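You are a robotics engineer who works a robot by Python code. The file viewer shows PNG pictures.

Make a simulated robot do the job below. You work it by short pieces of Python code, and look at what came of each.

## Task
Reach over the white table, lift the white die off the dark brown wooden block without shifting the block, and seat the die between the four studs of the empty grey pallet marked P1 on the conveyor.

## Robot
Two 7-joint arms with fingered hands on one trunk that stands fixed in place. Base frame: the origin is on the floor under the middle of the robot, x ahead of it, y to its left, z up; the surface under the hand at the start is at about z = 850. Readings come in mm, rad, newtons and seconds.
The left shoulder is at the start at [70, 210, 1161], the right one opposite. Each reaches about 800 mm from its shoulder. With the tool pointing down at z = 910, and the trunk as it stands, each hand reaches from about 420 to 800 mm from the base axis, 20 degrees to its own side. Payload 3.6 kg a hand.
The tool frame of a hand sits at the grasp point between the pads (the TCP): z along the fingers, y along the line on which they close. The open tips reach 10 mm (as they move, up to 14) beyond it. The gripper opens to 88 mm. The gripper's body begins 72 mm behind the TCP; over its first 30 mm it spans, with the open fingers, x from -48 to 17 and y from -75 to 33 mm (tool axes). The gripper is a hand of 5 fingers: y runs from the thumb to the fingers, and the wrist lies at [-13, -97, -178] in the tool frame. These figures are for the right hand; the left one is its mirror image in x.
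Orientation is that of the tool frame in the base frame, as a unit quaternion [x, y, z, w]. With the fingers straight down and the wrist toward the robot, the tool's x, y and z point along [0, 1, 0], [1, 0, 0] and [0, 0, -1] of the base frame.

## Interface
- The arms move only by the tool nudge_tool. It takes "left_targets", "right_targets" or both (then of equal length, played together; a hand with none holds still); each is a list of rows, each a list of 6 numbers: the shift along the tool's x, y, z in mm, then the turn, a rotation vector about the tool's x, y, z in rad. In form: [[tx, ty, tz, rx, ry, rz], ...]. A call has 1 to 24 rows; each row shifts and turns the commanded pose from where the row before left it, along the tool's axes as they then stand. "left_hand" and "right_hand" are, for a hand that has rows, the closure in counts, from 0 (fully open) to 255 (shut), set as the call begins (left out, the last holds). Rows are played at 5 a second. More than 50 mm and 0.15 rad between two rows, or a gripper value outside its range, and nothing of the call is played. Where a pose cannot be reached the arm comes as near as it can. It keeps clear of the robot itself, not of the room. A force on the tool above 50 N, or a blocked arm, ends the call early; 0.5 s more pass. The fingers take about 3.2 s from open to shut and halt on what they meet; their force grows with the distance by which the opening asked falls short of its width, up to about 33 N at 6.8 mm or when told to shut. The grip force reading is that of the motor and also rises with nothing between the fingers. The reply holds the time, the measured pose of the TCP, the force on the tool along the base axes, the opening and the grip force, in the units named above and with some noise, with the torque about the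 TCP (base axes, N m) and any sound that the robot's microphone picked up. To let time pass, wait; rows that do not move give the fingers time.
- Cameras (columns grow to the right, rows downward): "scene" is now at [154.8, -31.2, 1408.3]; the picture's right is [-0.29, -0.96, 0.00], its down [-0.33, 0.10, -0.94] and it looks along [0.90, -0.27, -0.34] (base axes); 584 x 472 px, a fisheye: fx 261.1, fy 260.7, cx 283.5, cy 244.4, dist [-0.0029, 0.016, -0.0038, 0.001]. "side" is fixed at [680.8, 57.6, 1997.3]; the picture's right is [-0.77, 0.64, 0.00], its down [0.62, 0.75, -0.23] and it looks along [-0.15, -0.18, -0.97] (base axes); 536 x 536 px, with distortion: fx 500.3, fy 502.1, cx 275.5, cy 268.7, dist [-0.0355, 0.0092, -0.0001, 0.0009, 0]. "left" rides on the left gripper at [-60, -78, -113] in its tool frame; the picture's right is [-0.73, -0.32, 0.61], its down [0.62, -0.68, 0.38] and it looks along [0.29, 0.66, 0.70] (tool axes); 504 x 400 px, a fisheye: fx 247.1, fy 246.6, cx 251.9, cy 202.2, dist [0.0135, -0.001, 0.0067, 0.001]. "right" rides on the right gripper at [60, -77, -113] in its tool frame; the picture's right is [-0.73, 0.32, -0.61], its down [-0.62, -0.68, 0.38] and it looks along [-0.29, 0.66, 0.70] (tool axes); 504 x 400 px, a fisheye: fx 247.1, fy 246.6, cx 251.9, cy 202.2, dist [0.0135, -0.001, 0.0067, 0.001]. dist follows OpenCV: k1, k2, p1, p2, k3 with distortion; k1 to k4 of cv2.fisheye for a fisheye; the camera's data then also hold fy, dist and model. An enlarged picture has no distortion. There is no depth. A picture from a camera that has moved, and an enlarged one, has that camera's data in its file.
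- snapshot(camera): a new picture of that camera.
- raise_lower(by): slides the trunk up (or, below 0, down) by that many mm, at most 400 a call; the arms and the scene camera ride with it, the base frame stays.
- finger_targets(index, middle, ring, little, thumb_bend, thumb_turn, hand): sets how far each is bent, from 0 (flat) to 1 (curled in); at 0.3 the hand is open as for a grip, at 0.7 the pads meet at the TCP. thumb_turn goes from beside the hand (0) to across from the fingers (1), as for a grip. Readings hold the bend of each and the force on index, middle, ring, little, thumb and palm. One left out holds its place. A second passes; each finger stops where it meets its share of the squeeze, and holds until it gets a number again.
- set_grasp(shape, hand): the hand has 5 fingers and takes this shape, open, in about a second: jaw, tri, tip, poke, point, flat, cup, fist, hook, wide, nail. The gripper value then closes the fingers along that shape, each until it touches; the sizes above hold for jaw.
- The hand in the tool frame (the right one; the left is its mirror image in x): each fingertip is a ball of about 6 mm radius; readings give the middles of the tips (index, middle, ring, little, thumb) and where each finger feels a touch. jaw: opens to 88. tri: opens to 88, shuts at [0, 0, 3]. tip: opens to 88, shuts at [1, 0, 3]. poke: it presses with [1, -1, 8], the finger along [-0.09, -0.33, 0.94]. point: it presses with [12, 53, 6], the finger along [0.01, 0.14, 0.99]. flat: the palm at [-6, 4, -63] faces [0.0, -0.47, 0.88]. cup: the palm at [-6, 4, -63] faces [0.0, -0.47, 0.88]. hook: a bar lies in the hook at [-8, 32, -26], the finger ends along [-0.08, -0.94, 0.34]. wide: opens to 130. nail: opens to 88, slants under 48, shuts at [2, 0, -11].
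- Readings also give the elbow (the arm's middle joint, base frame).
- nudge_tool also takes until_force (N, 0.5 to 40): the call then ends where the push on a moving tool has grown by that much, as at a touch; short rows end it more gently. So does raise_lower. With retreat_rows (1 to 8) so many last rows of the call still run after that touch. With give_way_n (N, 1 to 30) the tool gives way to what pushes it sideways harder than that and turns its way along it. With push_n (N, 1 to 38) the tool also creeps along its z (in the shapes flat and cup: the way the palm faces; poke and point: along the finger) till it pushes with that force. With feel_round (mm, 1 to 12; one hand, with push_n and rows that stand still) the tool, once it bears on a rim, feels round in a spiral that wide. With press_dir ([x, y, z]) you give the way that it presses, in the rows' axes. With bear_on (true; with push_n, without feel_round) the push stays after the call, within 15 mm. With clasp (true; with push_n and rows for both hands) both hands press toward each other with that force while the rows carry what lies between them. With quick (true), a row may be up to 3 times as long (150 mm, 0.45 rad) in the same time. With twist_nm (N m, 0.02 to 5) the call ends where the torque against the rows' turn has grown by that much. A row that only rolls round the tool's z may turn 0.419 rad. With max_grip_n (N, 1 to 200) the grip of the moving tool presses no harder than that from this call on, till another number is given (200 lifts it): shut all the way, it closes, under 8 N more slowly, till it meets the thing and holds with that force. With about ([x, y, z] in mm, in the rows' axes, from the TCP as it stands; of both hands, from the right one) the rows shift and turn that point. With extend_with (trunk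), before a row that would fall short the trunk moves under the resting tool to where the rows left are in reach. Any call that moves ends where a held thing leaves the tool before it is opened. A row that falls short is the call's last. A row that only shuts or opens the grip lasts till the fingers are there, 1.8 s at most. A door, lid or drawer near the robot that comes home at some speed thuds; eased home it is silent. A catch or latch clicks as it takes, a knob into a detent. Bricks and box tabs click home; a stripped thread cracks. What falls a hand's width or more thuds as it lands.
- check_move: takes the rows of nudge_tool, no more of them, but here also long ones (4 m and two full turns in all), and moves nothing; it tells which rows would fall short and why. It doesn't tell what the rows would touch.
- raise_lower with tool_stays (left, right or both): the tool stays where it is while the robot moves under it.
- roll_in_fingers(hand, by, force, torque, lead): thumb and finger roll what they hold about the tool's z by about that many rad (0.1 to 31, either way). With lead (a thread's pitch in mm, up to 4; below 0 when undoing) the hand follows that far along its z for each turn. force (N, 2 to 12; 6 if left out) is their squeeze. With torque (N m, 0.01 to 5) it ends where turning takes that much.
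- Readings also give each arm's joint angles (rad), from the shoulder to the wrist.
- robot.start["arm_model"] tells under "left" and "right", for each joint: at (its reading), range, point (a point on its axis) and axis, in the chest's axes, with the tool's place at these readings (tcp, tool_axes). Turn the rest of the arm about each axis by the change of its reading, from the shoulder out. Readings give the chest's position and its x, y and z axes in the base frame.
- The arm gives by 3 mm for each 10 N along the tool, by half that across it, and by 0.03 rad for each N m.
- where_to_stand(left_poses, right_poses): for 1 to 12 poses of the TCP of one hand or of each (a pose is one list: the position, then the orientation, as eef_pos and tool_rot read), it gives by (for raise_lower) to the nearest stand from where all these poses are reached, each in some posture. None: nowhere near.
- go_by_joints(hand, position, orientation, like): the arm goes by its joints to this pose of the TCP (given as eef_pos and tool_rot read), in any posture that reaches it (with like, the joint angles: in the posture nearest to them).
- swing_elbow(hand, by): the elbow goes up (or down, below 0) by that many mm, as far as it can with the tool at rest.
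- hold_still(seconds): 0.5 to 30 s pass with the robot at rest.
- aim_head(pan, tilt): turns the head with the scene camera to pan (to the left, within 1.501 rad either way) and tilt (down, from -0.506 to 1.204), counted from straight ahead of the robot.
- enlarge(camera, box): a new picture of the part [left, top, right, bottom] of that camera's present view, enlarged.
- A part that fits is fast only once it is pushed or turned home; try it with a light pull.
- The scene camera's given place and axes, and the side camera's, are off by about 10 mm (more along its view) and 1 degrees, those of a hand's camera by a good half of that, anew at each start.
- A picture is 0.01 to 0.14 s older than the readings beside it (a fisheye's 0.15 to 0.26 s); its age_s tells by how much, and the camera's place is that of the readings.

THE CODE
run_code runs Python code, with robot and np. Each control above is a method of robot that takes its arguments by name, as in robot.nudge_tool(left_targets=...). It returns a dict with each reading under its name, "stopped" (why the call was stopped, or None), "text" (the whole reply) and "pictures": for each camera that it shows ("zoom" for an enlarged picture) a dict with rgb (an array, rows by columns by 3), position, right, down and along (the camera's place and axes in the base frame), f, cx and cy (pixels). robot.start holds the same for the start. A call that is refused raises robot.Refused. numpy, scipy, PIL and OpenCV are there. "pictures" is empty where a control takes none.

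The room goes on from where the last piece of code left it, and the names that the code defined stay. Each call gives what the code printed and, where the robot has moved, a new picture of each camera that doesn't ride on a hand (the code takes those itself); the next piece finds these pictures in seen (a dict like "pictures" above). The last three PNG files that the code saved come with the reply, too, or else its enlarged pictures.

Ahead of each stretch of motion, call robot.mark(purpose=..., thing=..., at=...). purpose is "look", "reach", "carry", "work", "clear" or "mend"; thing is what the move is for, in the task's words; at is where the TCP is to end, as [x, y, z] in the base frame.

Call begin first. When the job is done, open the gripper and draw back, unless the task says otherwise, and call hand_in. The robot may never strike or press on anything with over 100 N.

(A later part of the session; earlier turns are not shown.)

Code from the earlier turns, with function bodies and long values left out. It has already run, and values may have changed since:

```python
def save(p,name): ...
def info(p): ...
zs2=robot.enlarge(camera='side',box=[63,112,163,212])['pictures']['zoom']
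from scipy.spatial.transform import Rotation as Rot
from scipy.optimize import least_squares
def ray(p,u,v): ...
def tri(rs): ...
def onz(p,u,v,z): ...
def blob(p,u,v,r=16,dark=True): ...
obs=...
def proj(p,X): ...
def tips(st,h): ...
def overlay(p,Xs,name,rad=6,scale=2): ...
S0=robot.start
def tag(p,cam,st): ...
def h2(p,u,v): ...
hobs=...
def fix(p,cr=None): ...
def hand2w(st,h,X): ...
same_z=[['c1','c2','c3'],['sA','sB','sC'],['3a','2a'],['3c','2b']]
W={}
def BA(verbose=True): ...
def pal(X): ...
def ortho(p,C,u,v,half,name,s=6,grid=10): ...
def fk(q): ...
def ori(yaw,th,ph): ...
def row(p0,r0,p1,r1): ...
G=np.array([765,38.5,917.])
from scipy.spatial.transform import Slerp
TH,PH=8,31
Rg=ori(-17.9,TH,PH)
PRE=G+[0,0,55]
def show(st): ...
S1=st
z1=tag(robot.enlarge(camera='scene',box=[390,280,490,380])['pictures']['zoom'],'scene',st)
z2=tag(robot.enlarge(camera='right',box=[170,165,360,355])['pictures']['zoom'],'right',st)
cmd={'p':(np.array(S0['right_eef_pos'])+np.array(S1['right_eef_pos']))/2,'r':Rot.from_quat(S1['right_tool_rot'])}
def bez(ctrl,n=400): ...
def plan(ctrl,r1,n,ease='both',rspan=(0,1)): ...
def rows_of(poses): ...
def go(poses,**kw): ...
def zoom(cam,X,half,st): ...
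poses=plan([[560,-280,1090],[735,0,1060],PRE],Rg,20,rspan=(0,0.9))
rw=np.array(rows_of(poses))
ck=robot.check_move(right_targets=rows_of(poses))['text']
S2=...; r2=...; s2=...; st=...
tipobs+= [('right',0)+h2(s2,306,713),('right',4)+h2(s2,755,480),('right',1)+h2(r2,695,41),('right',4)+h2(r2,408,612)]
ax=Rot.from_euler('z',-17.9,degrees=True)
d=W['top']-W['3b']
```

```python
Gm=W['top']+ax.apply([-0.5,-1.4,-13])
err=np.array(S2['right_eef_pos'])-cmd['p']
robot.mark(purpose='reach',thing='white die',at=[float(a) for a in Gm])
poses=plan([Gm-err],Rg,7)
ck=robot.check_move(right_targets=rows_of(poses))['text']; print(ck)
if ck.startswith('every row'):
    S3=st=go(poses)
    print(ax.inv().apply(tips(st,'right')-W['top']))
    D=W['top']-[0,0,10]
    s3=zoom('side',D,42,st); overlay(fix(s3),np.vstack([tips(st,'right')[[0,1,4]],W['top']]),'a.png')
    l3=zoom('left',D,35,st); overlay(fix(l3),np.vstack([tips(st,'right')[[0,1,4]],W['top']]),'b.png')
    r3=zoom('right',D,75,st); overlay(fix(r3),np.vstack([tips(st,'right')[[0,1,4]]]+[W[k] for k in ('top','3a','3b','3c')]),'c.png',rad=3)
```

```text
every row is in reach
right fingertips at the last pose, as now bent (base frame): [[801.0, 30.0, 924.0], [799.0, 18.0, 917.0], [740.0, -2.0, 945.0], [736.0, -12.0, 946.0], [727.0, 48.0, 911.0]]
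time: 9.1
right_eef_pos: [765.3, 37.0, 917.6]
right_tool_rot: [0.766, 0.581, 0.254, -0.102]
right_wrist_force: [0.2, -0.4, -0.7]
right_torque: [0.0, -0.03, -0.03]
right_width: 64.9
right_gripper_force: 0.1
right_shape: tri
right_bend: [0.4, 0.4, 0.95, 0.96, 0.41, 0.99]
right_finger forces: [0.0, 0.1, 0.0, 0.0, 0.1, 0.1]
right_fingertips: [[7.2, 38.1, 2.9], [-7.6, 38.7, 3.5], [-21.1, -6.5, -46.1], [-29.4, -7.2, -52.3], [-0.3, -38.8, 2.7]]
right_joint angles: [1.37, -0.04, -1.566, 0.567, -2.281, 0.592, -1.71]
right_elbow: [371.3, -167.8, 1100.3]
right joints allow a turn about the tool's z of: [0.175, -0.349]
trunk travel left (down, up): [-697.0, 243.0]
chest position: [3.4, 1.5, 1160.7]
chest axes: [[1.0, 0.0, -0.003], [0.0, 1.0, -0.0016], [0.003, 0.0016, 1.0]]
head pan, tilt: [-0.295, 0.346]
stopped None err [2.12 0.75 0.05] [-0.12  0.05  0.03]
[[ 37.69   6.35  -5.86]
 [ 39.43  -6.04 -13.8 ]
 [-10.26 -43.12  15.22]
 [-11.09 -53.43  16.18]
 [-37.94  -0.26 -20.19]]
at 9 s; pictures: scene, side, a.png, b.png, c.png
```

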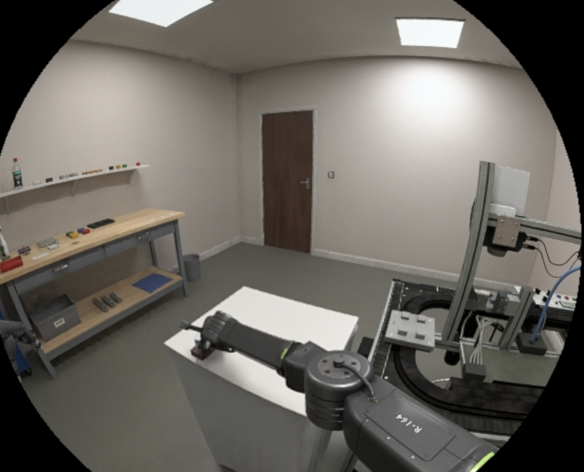

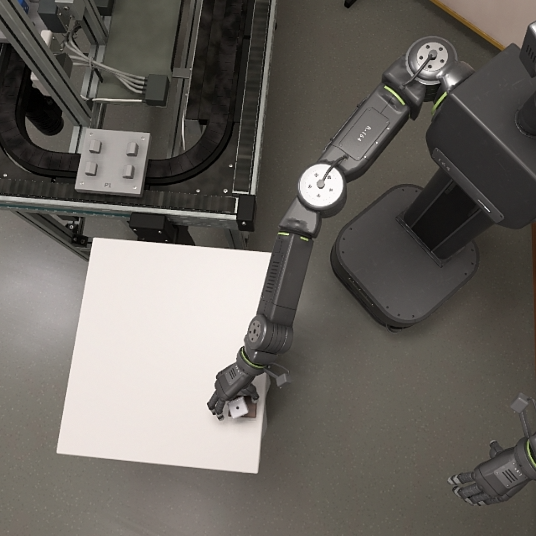

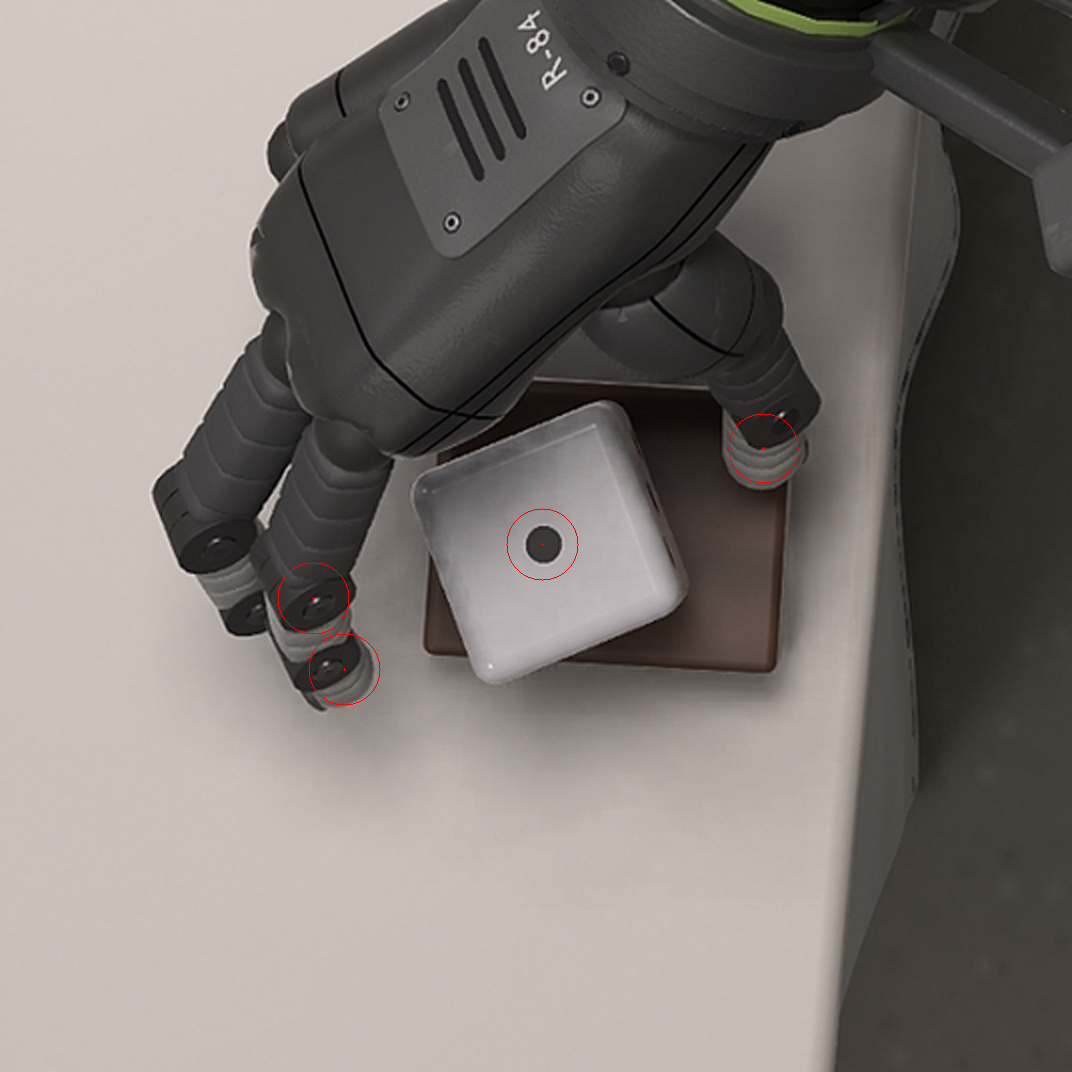

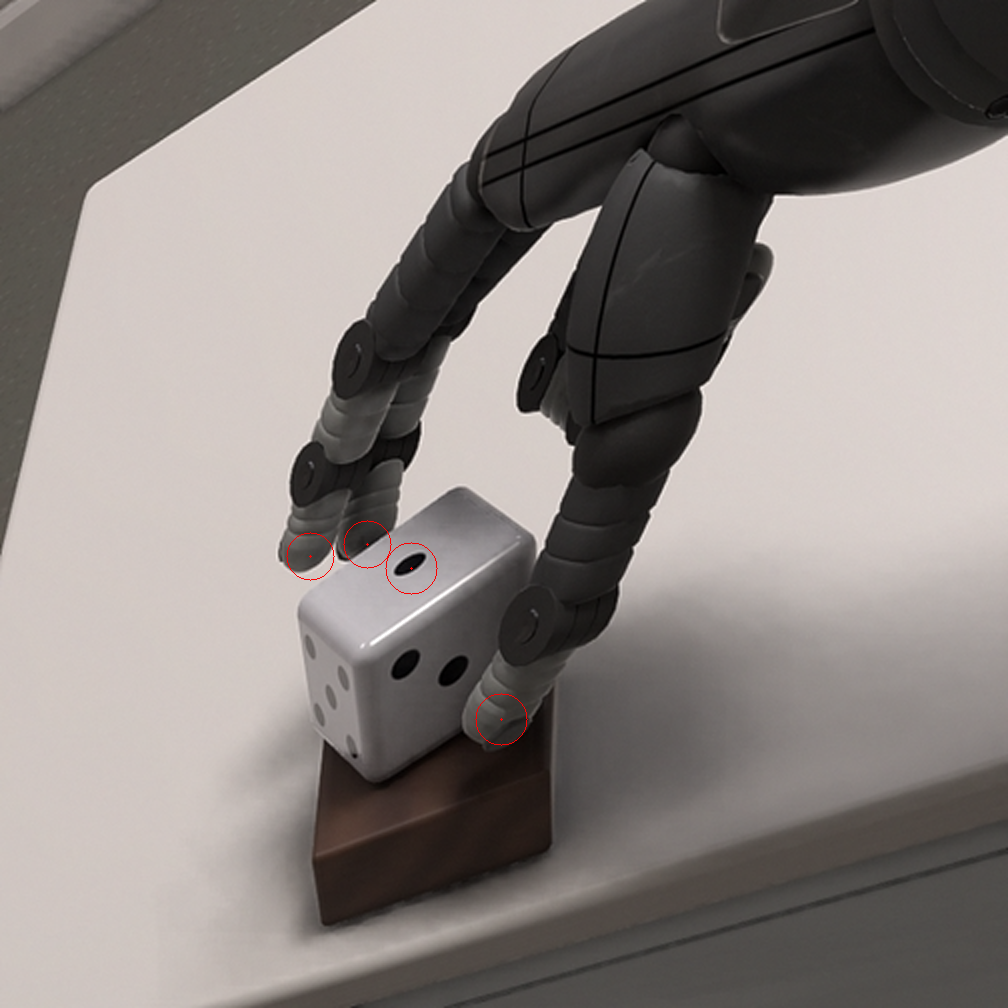

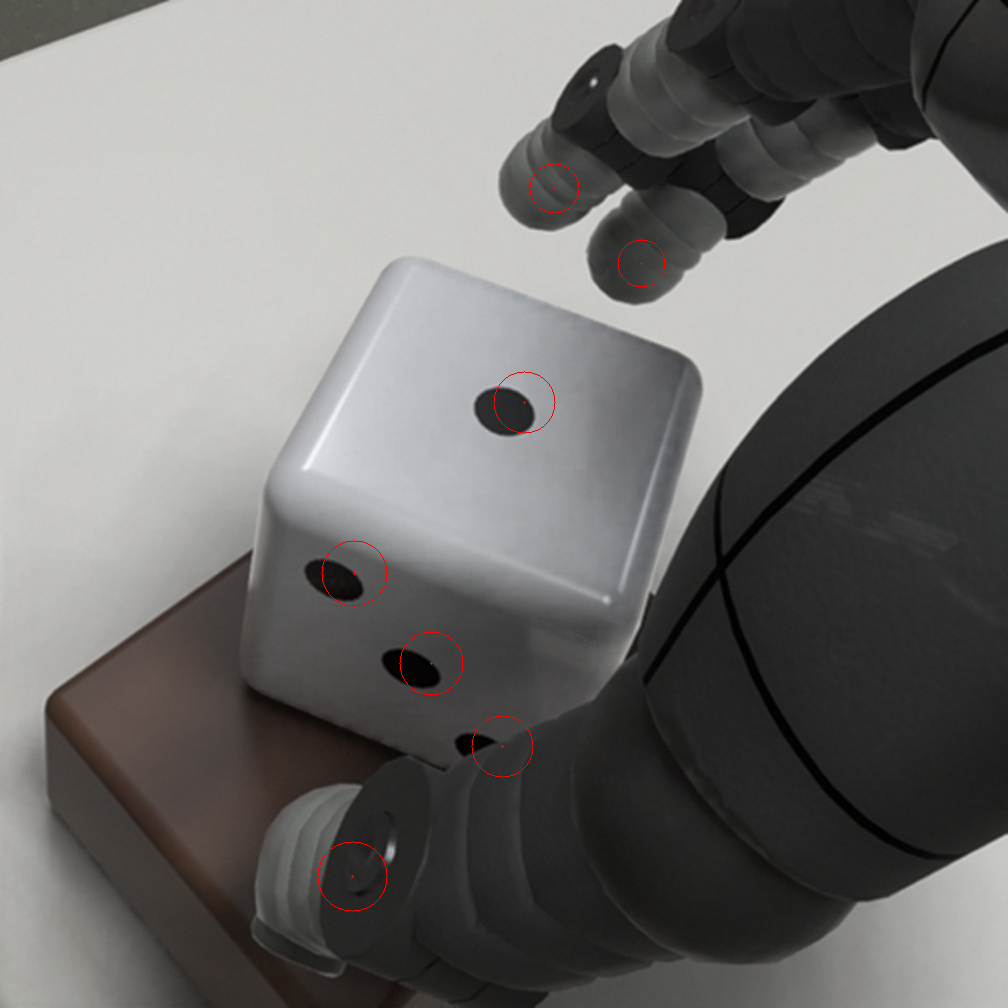

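```python
robot.mark(purpose='reach',thing='white die',at=[float(a) for a in Gm])
S4=st=go([(cmd['p'],cmd['r'])],right_hand=255,max_grip_n=9)
s4=zoom('side',D,42,st); overlay(fix(s4),np.vstack([tips(st,'right')[[0,1,4]],W['top']]),'a.png')
l4=zoom('left',D,35,st); overlay(fix(l4),np.vstack([tips(st,'right')[[0,1,4]],W['top']]),'b.png')
r4=zoom('right',D,75,st); overlay(fix(r4),np.vstack([tips(st,'right')[[0,1,4]]]+[W[k] for k in ('top','3a','3b','3c')]),'c.png',rad=3)
```

```text
time: 11.5
right_eef_pos: [765.1, 36.9, 917.4]
right_tool_rot: [0.766, 0.581, 0.254, -0.102]
right_wrist_force: [0.5, 1.3, -0.4]
right_mean force: [-0.13, 0.03, 0.08]
right_torque: [0.03, 0.0, -0.01]
right_width: 31.7
right_gripper_force: 9.2
right_shape: tri
right_bend: [0.57, 0.57, 0.99, 1.0, 0.55, 1.0]
right_finger forces: [4.8, 4.0, 0.1, 0.0, 8.9, 0.1]
right_fingertips: [[6.8, 21.6, 2.8], [-7.4, 20.3, 3.3], [-20.8, -5.4, -50.9], [-30.1, -6.1, -55.2], [-0.3, -24.3, 1.6]]
right_touch: [[7.1, 17.6, 3.2], [-6.8, 16.6, 2.7], -, -, [-0.3, -20.6, 2.8]]
right_joint angles: [1.37, -0.038, -1.566, 0.569, -2.283, 0.592, -1.707]
right_elbow: [371.3, -167.8, 1100.3]
right joints allow a turn about the tool's z of: [0.175, -0.349]
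trunk travel left (down, up): [-697.0, 243.0]
chest position: [3.5, 1.5, 1160.7]
chest axes: [[1.0, 0.0, -0.0031], [0.0, 1.0, -0.0016], [0.0031, 0.0016, 1.0]]
head pan, tilt: [-0.295, 0.346]
stopped None err [ 1.92  0.65 -0.15] [-0.12  0.05  0.03]
at 12 s; pictures: scene, side, a.png, b.png, c.png
```

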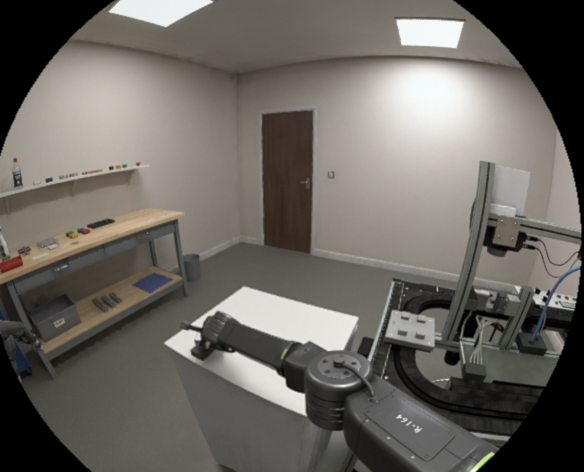

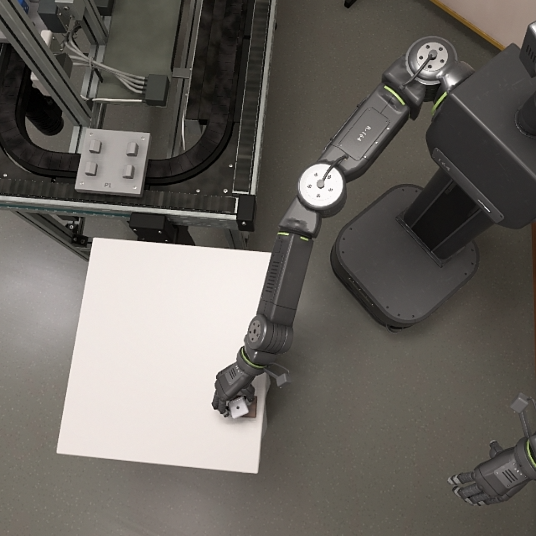

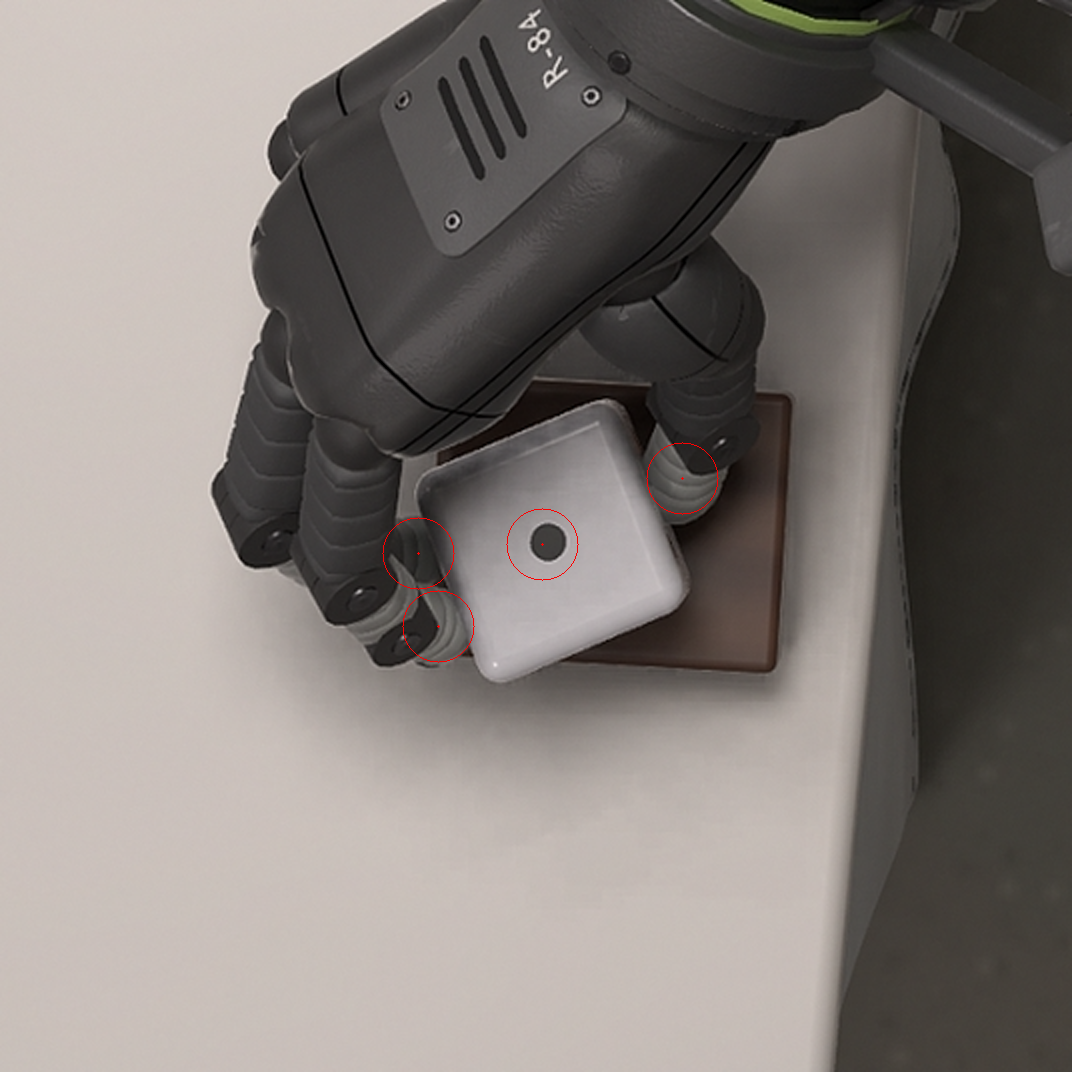

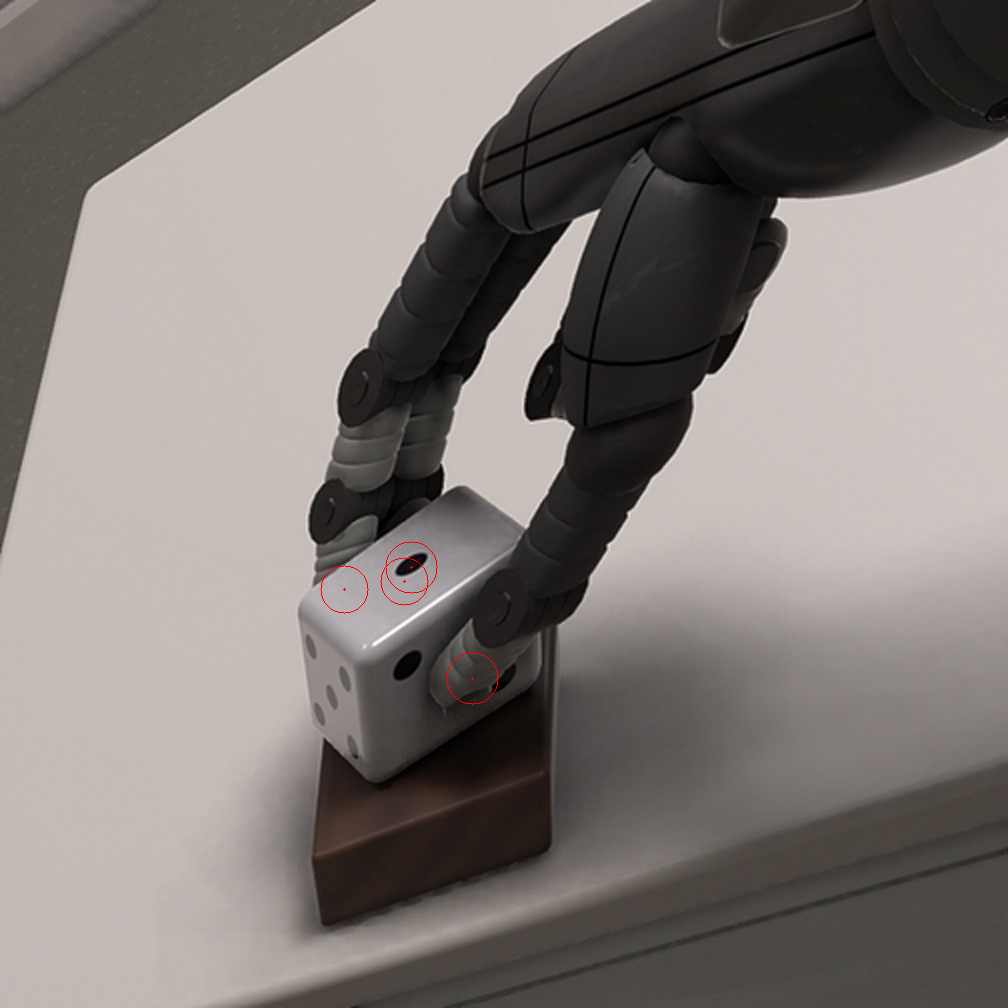

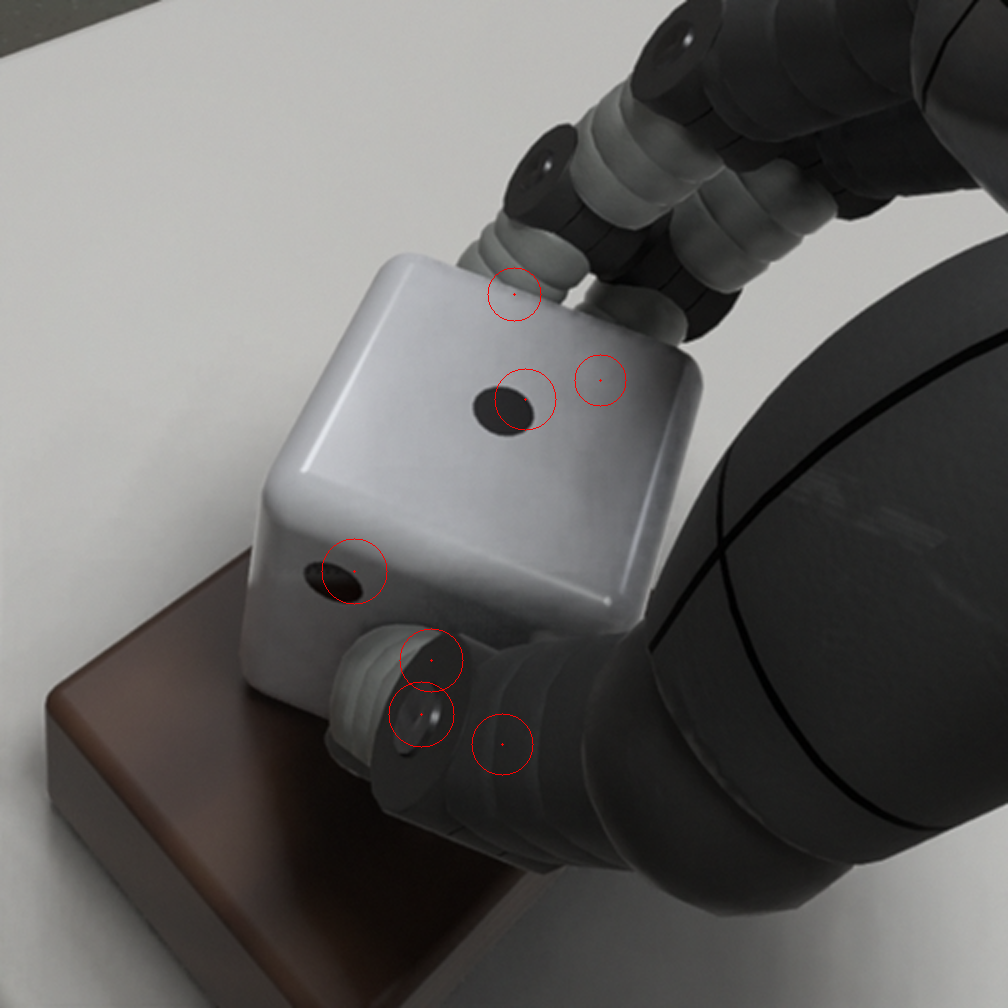

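```python
PC=np.mean([W[k] for k in('sA','sB','sC','sD')],0); print(PC)
dieT=Rot.from_quat(S4['right_tool_rot']).inv().apply(W['top']+ax.apply([-0.5,0,-18])-np.array(S4['right_eef_pos'])); print(dieT)
Rp=ori(-45,TH,PH)
Pm=PC+[0,0,17.5]-Rp.apply(dieT); print(Pm)
robot.mark(purpose='carry',thing='white die',at=[float(a) for a in Pm])
Ap=Pm+[-1,1,30]; c0=cmd['p']
poses=plan([c0+[0,0,70],c0+[0,0,130],[690,-280,1010],Ap+[0,0,90],Ap+[0,0,50],Ap],Rp,24,rspan=(0.08,0.92))
print(np.array([p for p,r in poses]))
rw=np.array(rows_of(poses)); print(np.linalg.norm(rw[:,:3],axis=1).max())
ck=robot.check_move(right_targets=rows_of(poses))['text']; print(ck)
if ck.startswith('every row') and np.linalg.norm(rw[:,:3],axis=1).max()<50:
    S5=st=go(poses)
    D=PC+[0,0,30]
    dieW=np.array(st['right_eef_pos'])+Rot.from_quat(st['right_tool_rot']).apply(dieT)
    pts=np.vstack([dieW+[0,0,18],PC]+[W[k] for k in('sA','sB','sC','sD')])
    s5=zoom('side',D,50,st); overlay(fix(s5),pts,'a.png',rad=3)
    c5=zoom('scene',D,42,st); overlay(fix(c5),pts,'b.png',rad=3)
    r5=zoom('right',D,110,st); overlay(fix(r5),pts,'c.png',rad=3)
```

```text
[ 639.56 -601.03  895.12]
[-1.44 -1.23  5.35]
[ 638.82 -602.44  918.07]
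[[ 763.18   36.25  920.57]
 [ 763.14   36.1   929.65]
 [ 762.78   34.51  944.67]
 [ 761.04   26.73  964.14]
 [ 756.73    7.19  982.29]
 [ 750.28  -22.6   995.46]
 [ 742.33  -59.97 1004.68]
 [ 733.49 -102.16 1010.98]
 [ 724.73 -144.65 1014.97]
 [ 716.06 -187.27 1017.51]
 [ 707.48 -229.96 1019.01]
 [ 699.01 -272.69 1019.69]
 [ 690.63 -315.44 1019.66]
 [ 682.36 -358.21 1018.95]
 [ 674.2  -400.98 1017.48]
 [ 666.16 -443.73 1015.08]
 [ 658.25 -486.41 1011.36]
 [ 651.27 -524.76 1006.1 ]
 [ 645.55 -556.73  998.93]
 [ 641.21 -581.55  988.78]
 [ 638.62 -596.65  974.51]
 [ 637.89 -601.01  960.16]
 [ 637.82 -601.44  951.1 ]
 [ 637.82 -601.44  948.07]]
43.567870479311075
every row is in reach
right fingertips at the last pose, as now bent (base frame): [[656.0, -612.0, 952.0], [648.0, -620.0, 945.0], [598.0, -627.0, 980.0], [590.0, -633.0, 980.0], [621.0, -585.0, 943.0]]
time: 17.7
right_eef_pos: [637.4, -601.8, 948.5]
right_tool_rot: [0.882, 0.384, 0.271, -0.037]
right_wrist_force: [-0.7, -0.3, -1.3]
right_torque: [0.01, 0.04, -0.02]
right_width: 31.1
right_gripper_force: 8.2
right_shape: tri
right_bend: [0.56, 0.57, 1.0, 1.0, 0.55, 1.0]
right_finger forces: [4.5, 4.0, 0.0, 0.1, 8.5, 0.0]
right_fingertips: [[6.8, 21.6, 2.8], [-7.4, 20.3, 3.3], [-20.7, -3.8, -54.7], [-31.7, -5.2, -60.4], [0.5, -24.2, 2.1]]
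right_touch: [[7.4, 17.2, 3.5], [-6.5, 15.5, 2.5], -, -, [0.8, -19.3, 2.4]]
right_joint angles: [1.297, 1.168, -1.44, 0.888, -1.524, 0.471, -2.527]
right_elbow: [212.9, -481.3, 1126.2]
right joints allow a turn about the tool's z of: [1.047, 0.0]
trunk travel left (down, up): [-697.0, 243.0]
chest position: [2.3, -0.6, 1163.7]
chest axes: [[1.0, 0.0, -0.0023], [0.0, 1.0, 0.0005], [0.0023, -0.0005, 1.0]]
head pan, tilt: [-0.295, 0.346]
stopped None err [-0.42 -0.36  0.43] [-0.31  0.01 -0.24]
at 18 s; pictures: scene, side, a.png, b.png, c.png
```

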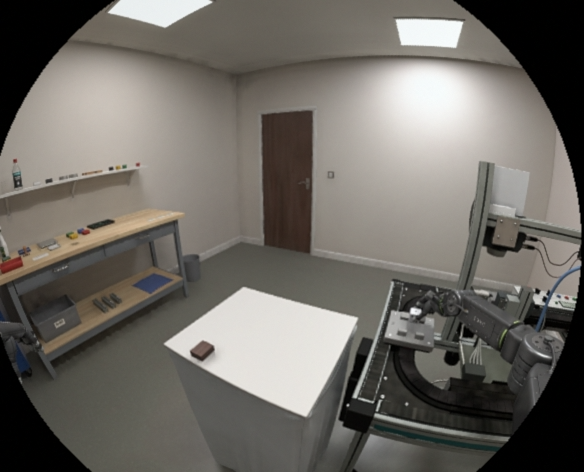

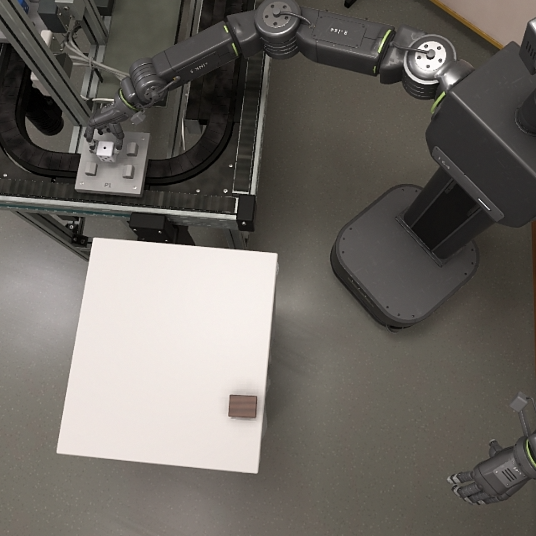

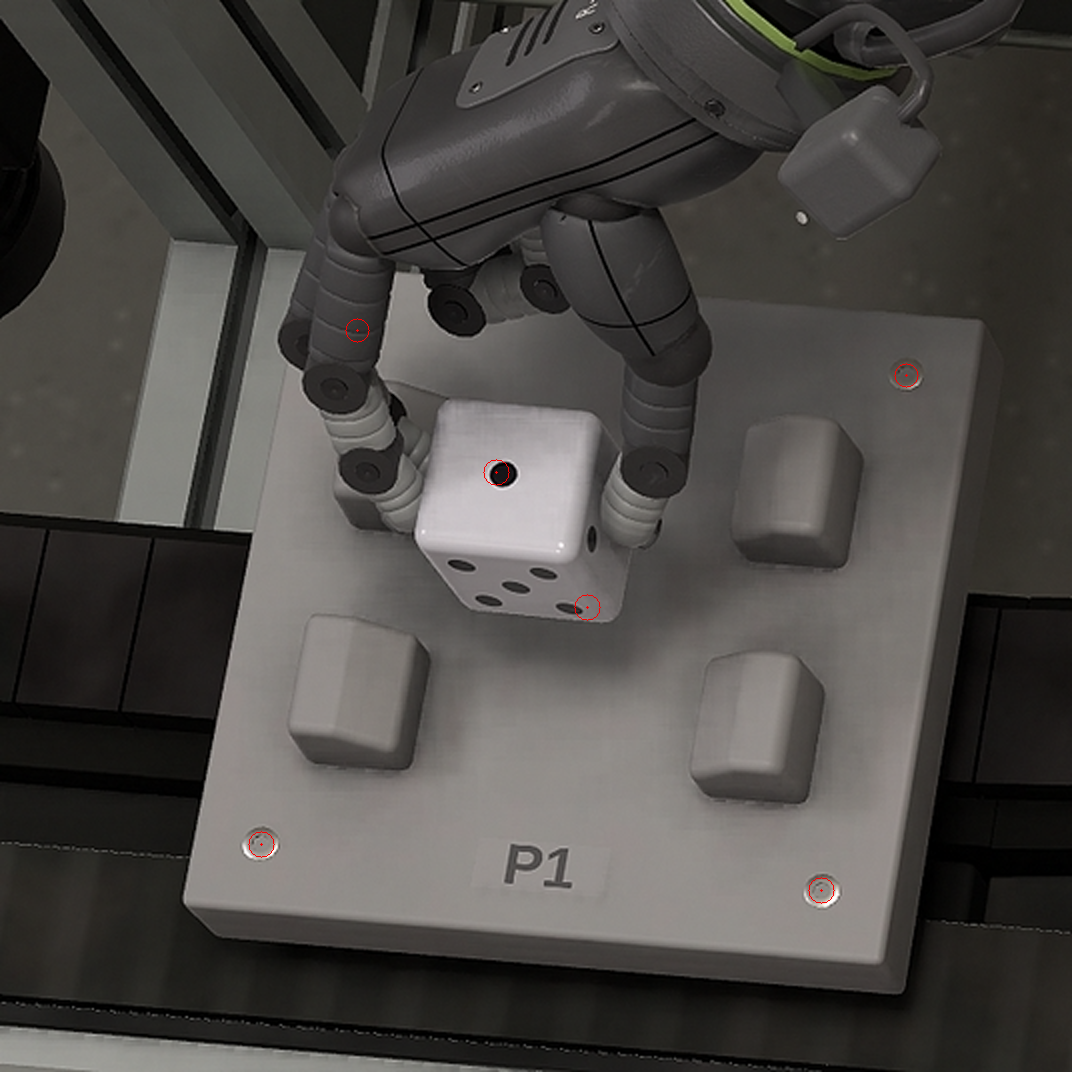

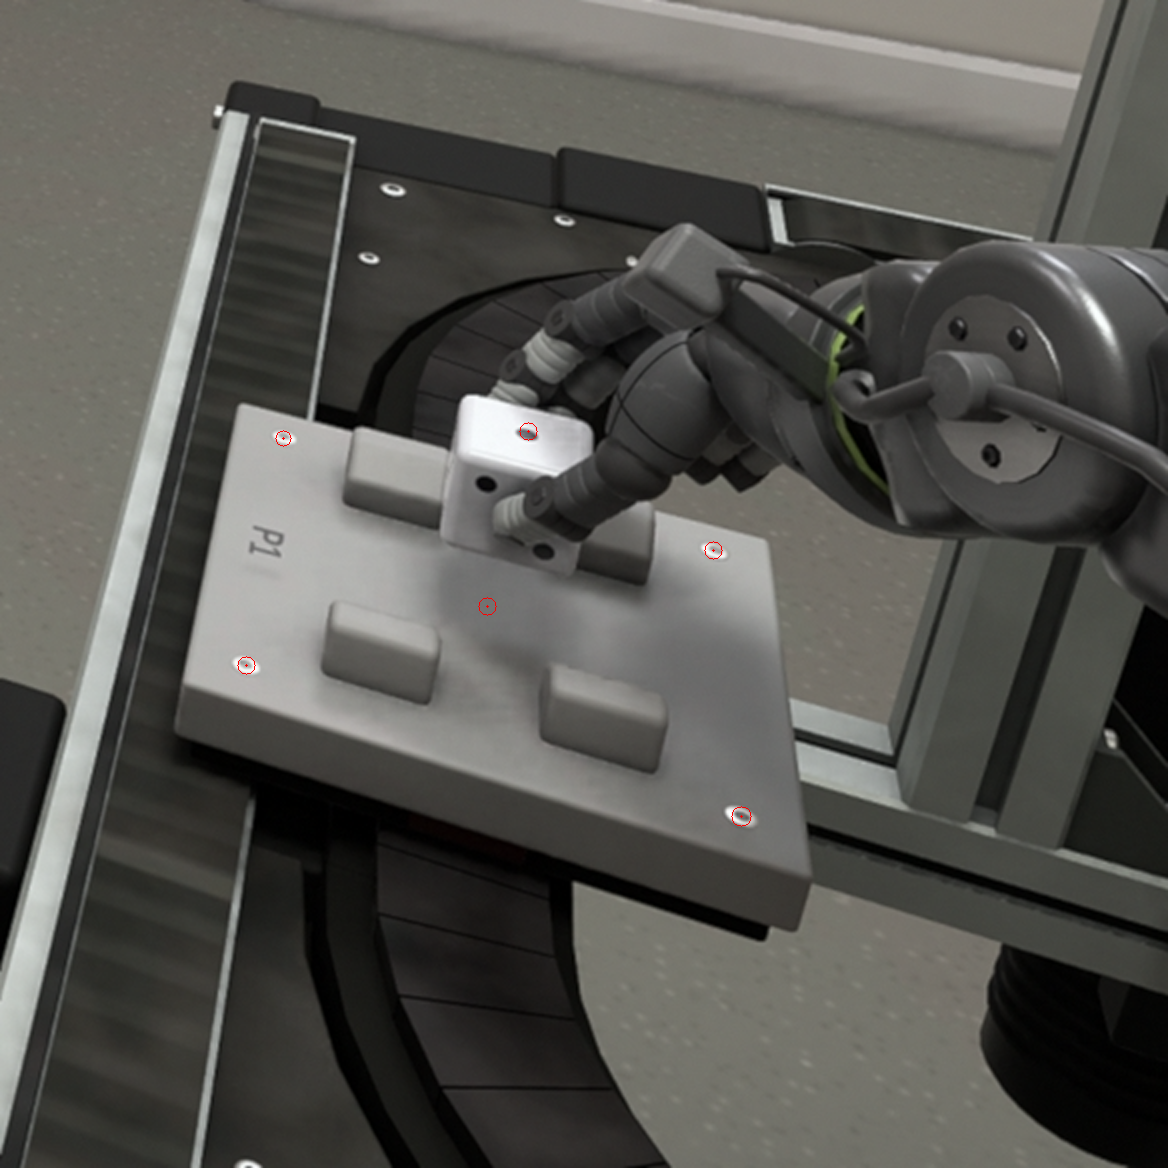

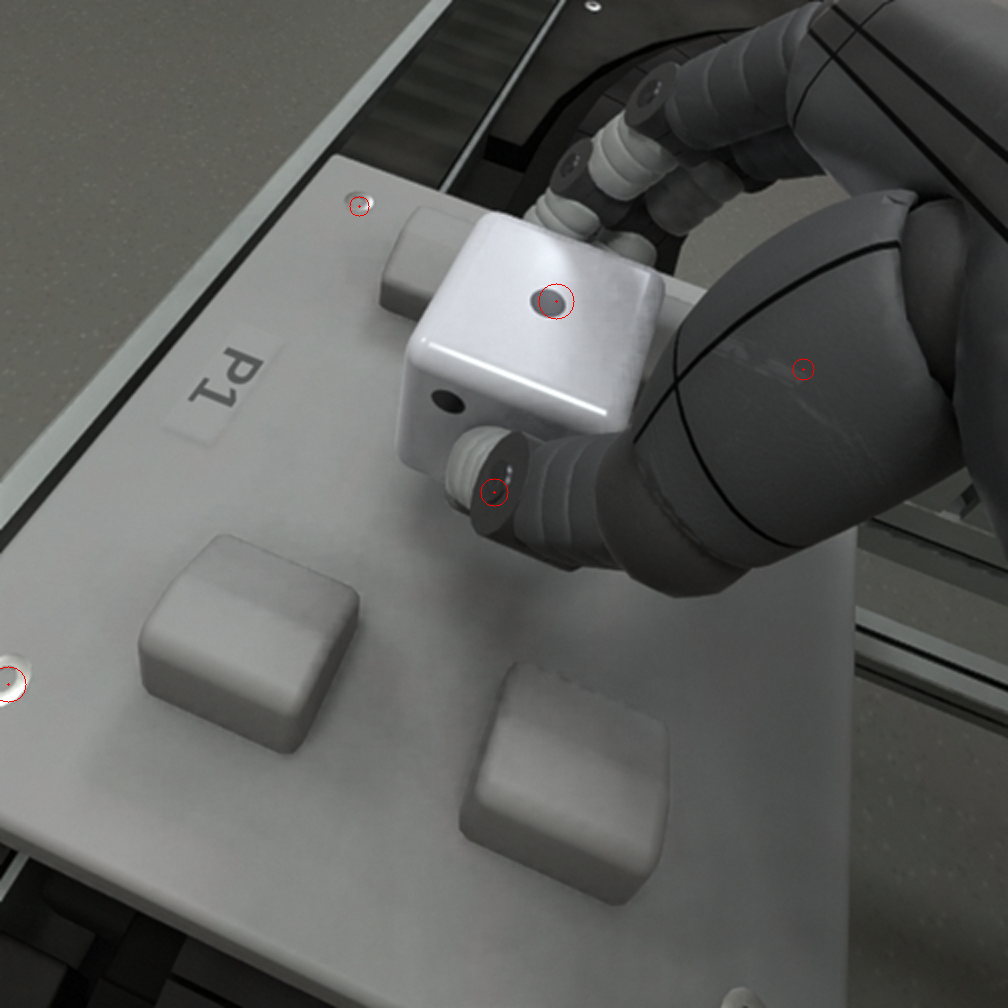

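```python
pu=(W['sB']-W['sA']+W['sD']-W['sC']);pu[2]=0;pu/=np.linalg.norm(pu); pv=np.array([-pu[1],pu[0],0]); RP=Rot.from_matrix(np.stack([pu,pv,[0,0,1]],1))
def fitdie(ob):
    def f(x):
        r=[]
        for L,(p,u,v) in ob:
            X=PC+RP.apply(x[:3]+Rot.from_rotvec(x[3:]).apply(L)); o,d=ray(fix(p),u,v); t=X-o; r.append(t-d*(t@d))
        return np.concatenate(r)
    s=least_squares(f,[0,0,40,0,0,0]); print('centre',s.x[:3],'rot deg',np.degrees(s.x[3:]),'rms',np.sqrt((s.fun**2).mean())); return s.x
ob=[([0,0,18],h2(s5,503,473)),([0,0,18],h2(c5,528,434)),([-18,9,9],h2(s5,592,538)),([-18,9,9],h2(c5,486,484)),([-18,-9,-9],h2(c5,543,551)),
([9,18,9],h2(s5,461,565)),([-9,18,9],h2(s5,543,573)),([0,18,0],h2(s5,516,587)),([9,18,-9],h2(s5,489,600)),([-9,18,-9],h2(s5,569,608))]
x=fitdie(ob)
x2=fitdie(ob+[([0,0,18],h2(r5,548,303)),([-18,9,9],h2(r5,448,401))])
print(np.array([pal(t) for t in tips(S5,'right')]))
print(robot.check_move(right_targets=rows_of([(cmd['p']+RP.apply([-x[0],-x[1],-34]),Rp)]))['text'])
```

```text
centre [-2.87 -0.32 47.77] rot deg [-0.17 -0.64 -0.68] rms 0.09558811223484213
centre [-3.02 -0.19 48.09] rot deg [-0.48 -0.24 -0.93] rms 0.21400145320391775
[[ 20.27   5.13  57.53]
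 [ 20.04  -6.82  49.73]
 [-10.12 -47.8   88.87]
 [-11.45 -60.17  87.95]
 [-24.71  -0.47  48.39]]
every row is in reach
right fingertips at the last pose, as now bent (base frame): [[659.0, -614.0, 918.0], [650.0, -622.0, 911.0], [600.0, -631.0, 950.0], [591.0, -638.0, 949.0], [624.0, -586.0, 910.0]]
at 18 s; pictures: scene, side
```

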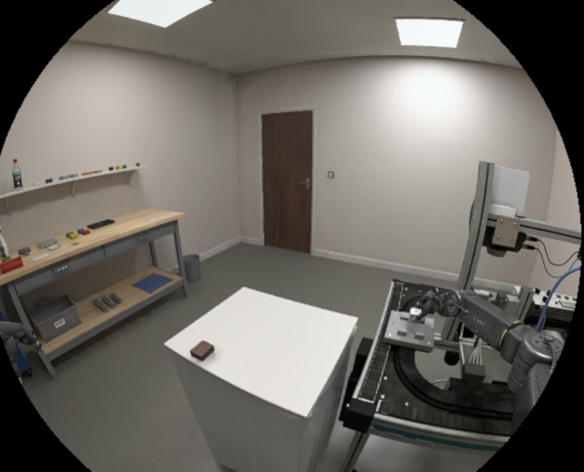

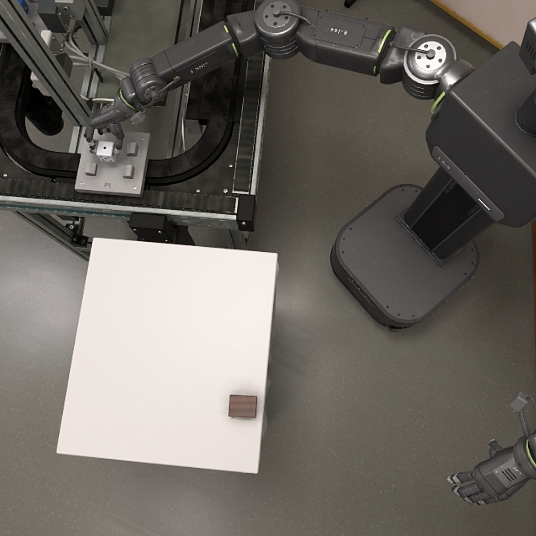

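```python
c0=cmd['p'].copy(); dxy=RP.apply([2.9,0.3,0]); Rp2=Rot.from_euler('z',0.7,degrees=True)*Rp
robot.mark(purpose='carry',thing='white die',at=[float(a) for a in np.array(S5['right_eef_pos'])+dxy-[0,0,30.5]])
dz=np.cumsum([4,5,5,5,4,3,2,1,1,1,1,1,1]); sl=Slerp([0,1],Rot.concatenate([Rp,Rp2]))
poses=[(c0+dxy*min(1,d/19)-[0,0,d],sl(min(1,d/19))) for d in dz]
S6=st=go(poses,until_force=3)
D=PC+[0,0,25]
pts=np.vstack([PC+[0,0,35.5],PC+RP.apply([0,18,17.5]),PC+RP.apply([-18,9,26.5])]+[W[k] for k in('sA','sB','sC','sD')])
s6=zoom('side',D,45,st); overlay(fix(s6),pts,'a.png',rad=3)
c6=zoom('scene',D,35,st); overlay(fix(c6),pts,'b.png',rad=3)
r6=zoom('right',D,110,st); overlay(fix(r6),pts,'c.png',rad=3)
```

```text
time: 21.0
right_eef_pos: [639.7, -605.1, 918.0]
right_tool_rot: [0.88, 0.387, 0.273, -0.042]
right_wrist_force: [0.0, -0.1, 0.6]
right_torque: [0.04, -0.01, 0.02]
right_width: 31.3
right_gripper_force: 9.0
right_shape: tri
right_bend: [0.56, 0.57, 1.0, 1.0, 0.55, 1.0]
right_finger forces: [4.5, 4.1, 0.0, 0.0, 9.0, 0.0]
right_fingertips: [[8.2, 21.8, 3.5], [-7.4, 20.3, 3.3], [-20.7, -3.8, -54.7], [-31.7, -5.2, -60.4], [0.5, -24.2, 2.1]]
right_touch: [[8.0, 17.2, 2.2], [-6.8, 15.7, 2.8], -, -, [1.3, -19.6, 2.4]]
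right_joint angles: [1.208, 1.108, -1.381, 0.777, -1.384, 0.435, -2.697]
right_elbow: [224.6, -471.5, 1109.4]
right joints allow a turn about the tool's z of: [0.0, 0.0]
trunk travel left (down, up): [-700.0, 240.0]
chest position: [2.1, -0.3, 1163.7]
chest axes: [[1.0, 0.0, -0.0022], [0.0, 1.0, 0.0002], [0.0022, -0.0002, 1.0]]
head pan, tilt: [-0.295, 0.346]
stopped in row 13 (right hand): the force on the tool changed by as much as was asked; the commanded pose now lies on the row's line, as far along as the tool got
stopped stopped in row 13 (right hand): the force on the tool changed by as much as was asked; the commanded pose now lies on the row's line, as far along as the tool got err [-0.38 -1.82  3.93] [ 0.2  -0.05 -0.4 ]
at 21 s; pictures: scene, side, a.png, b.png, c.png
```

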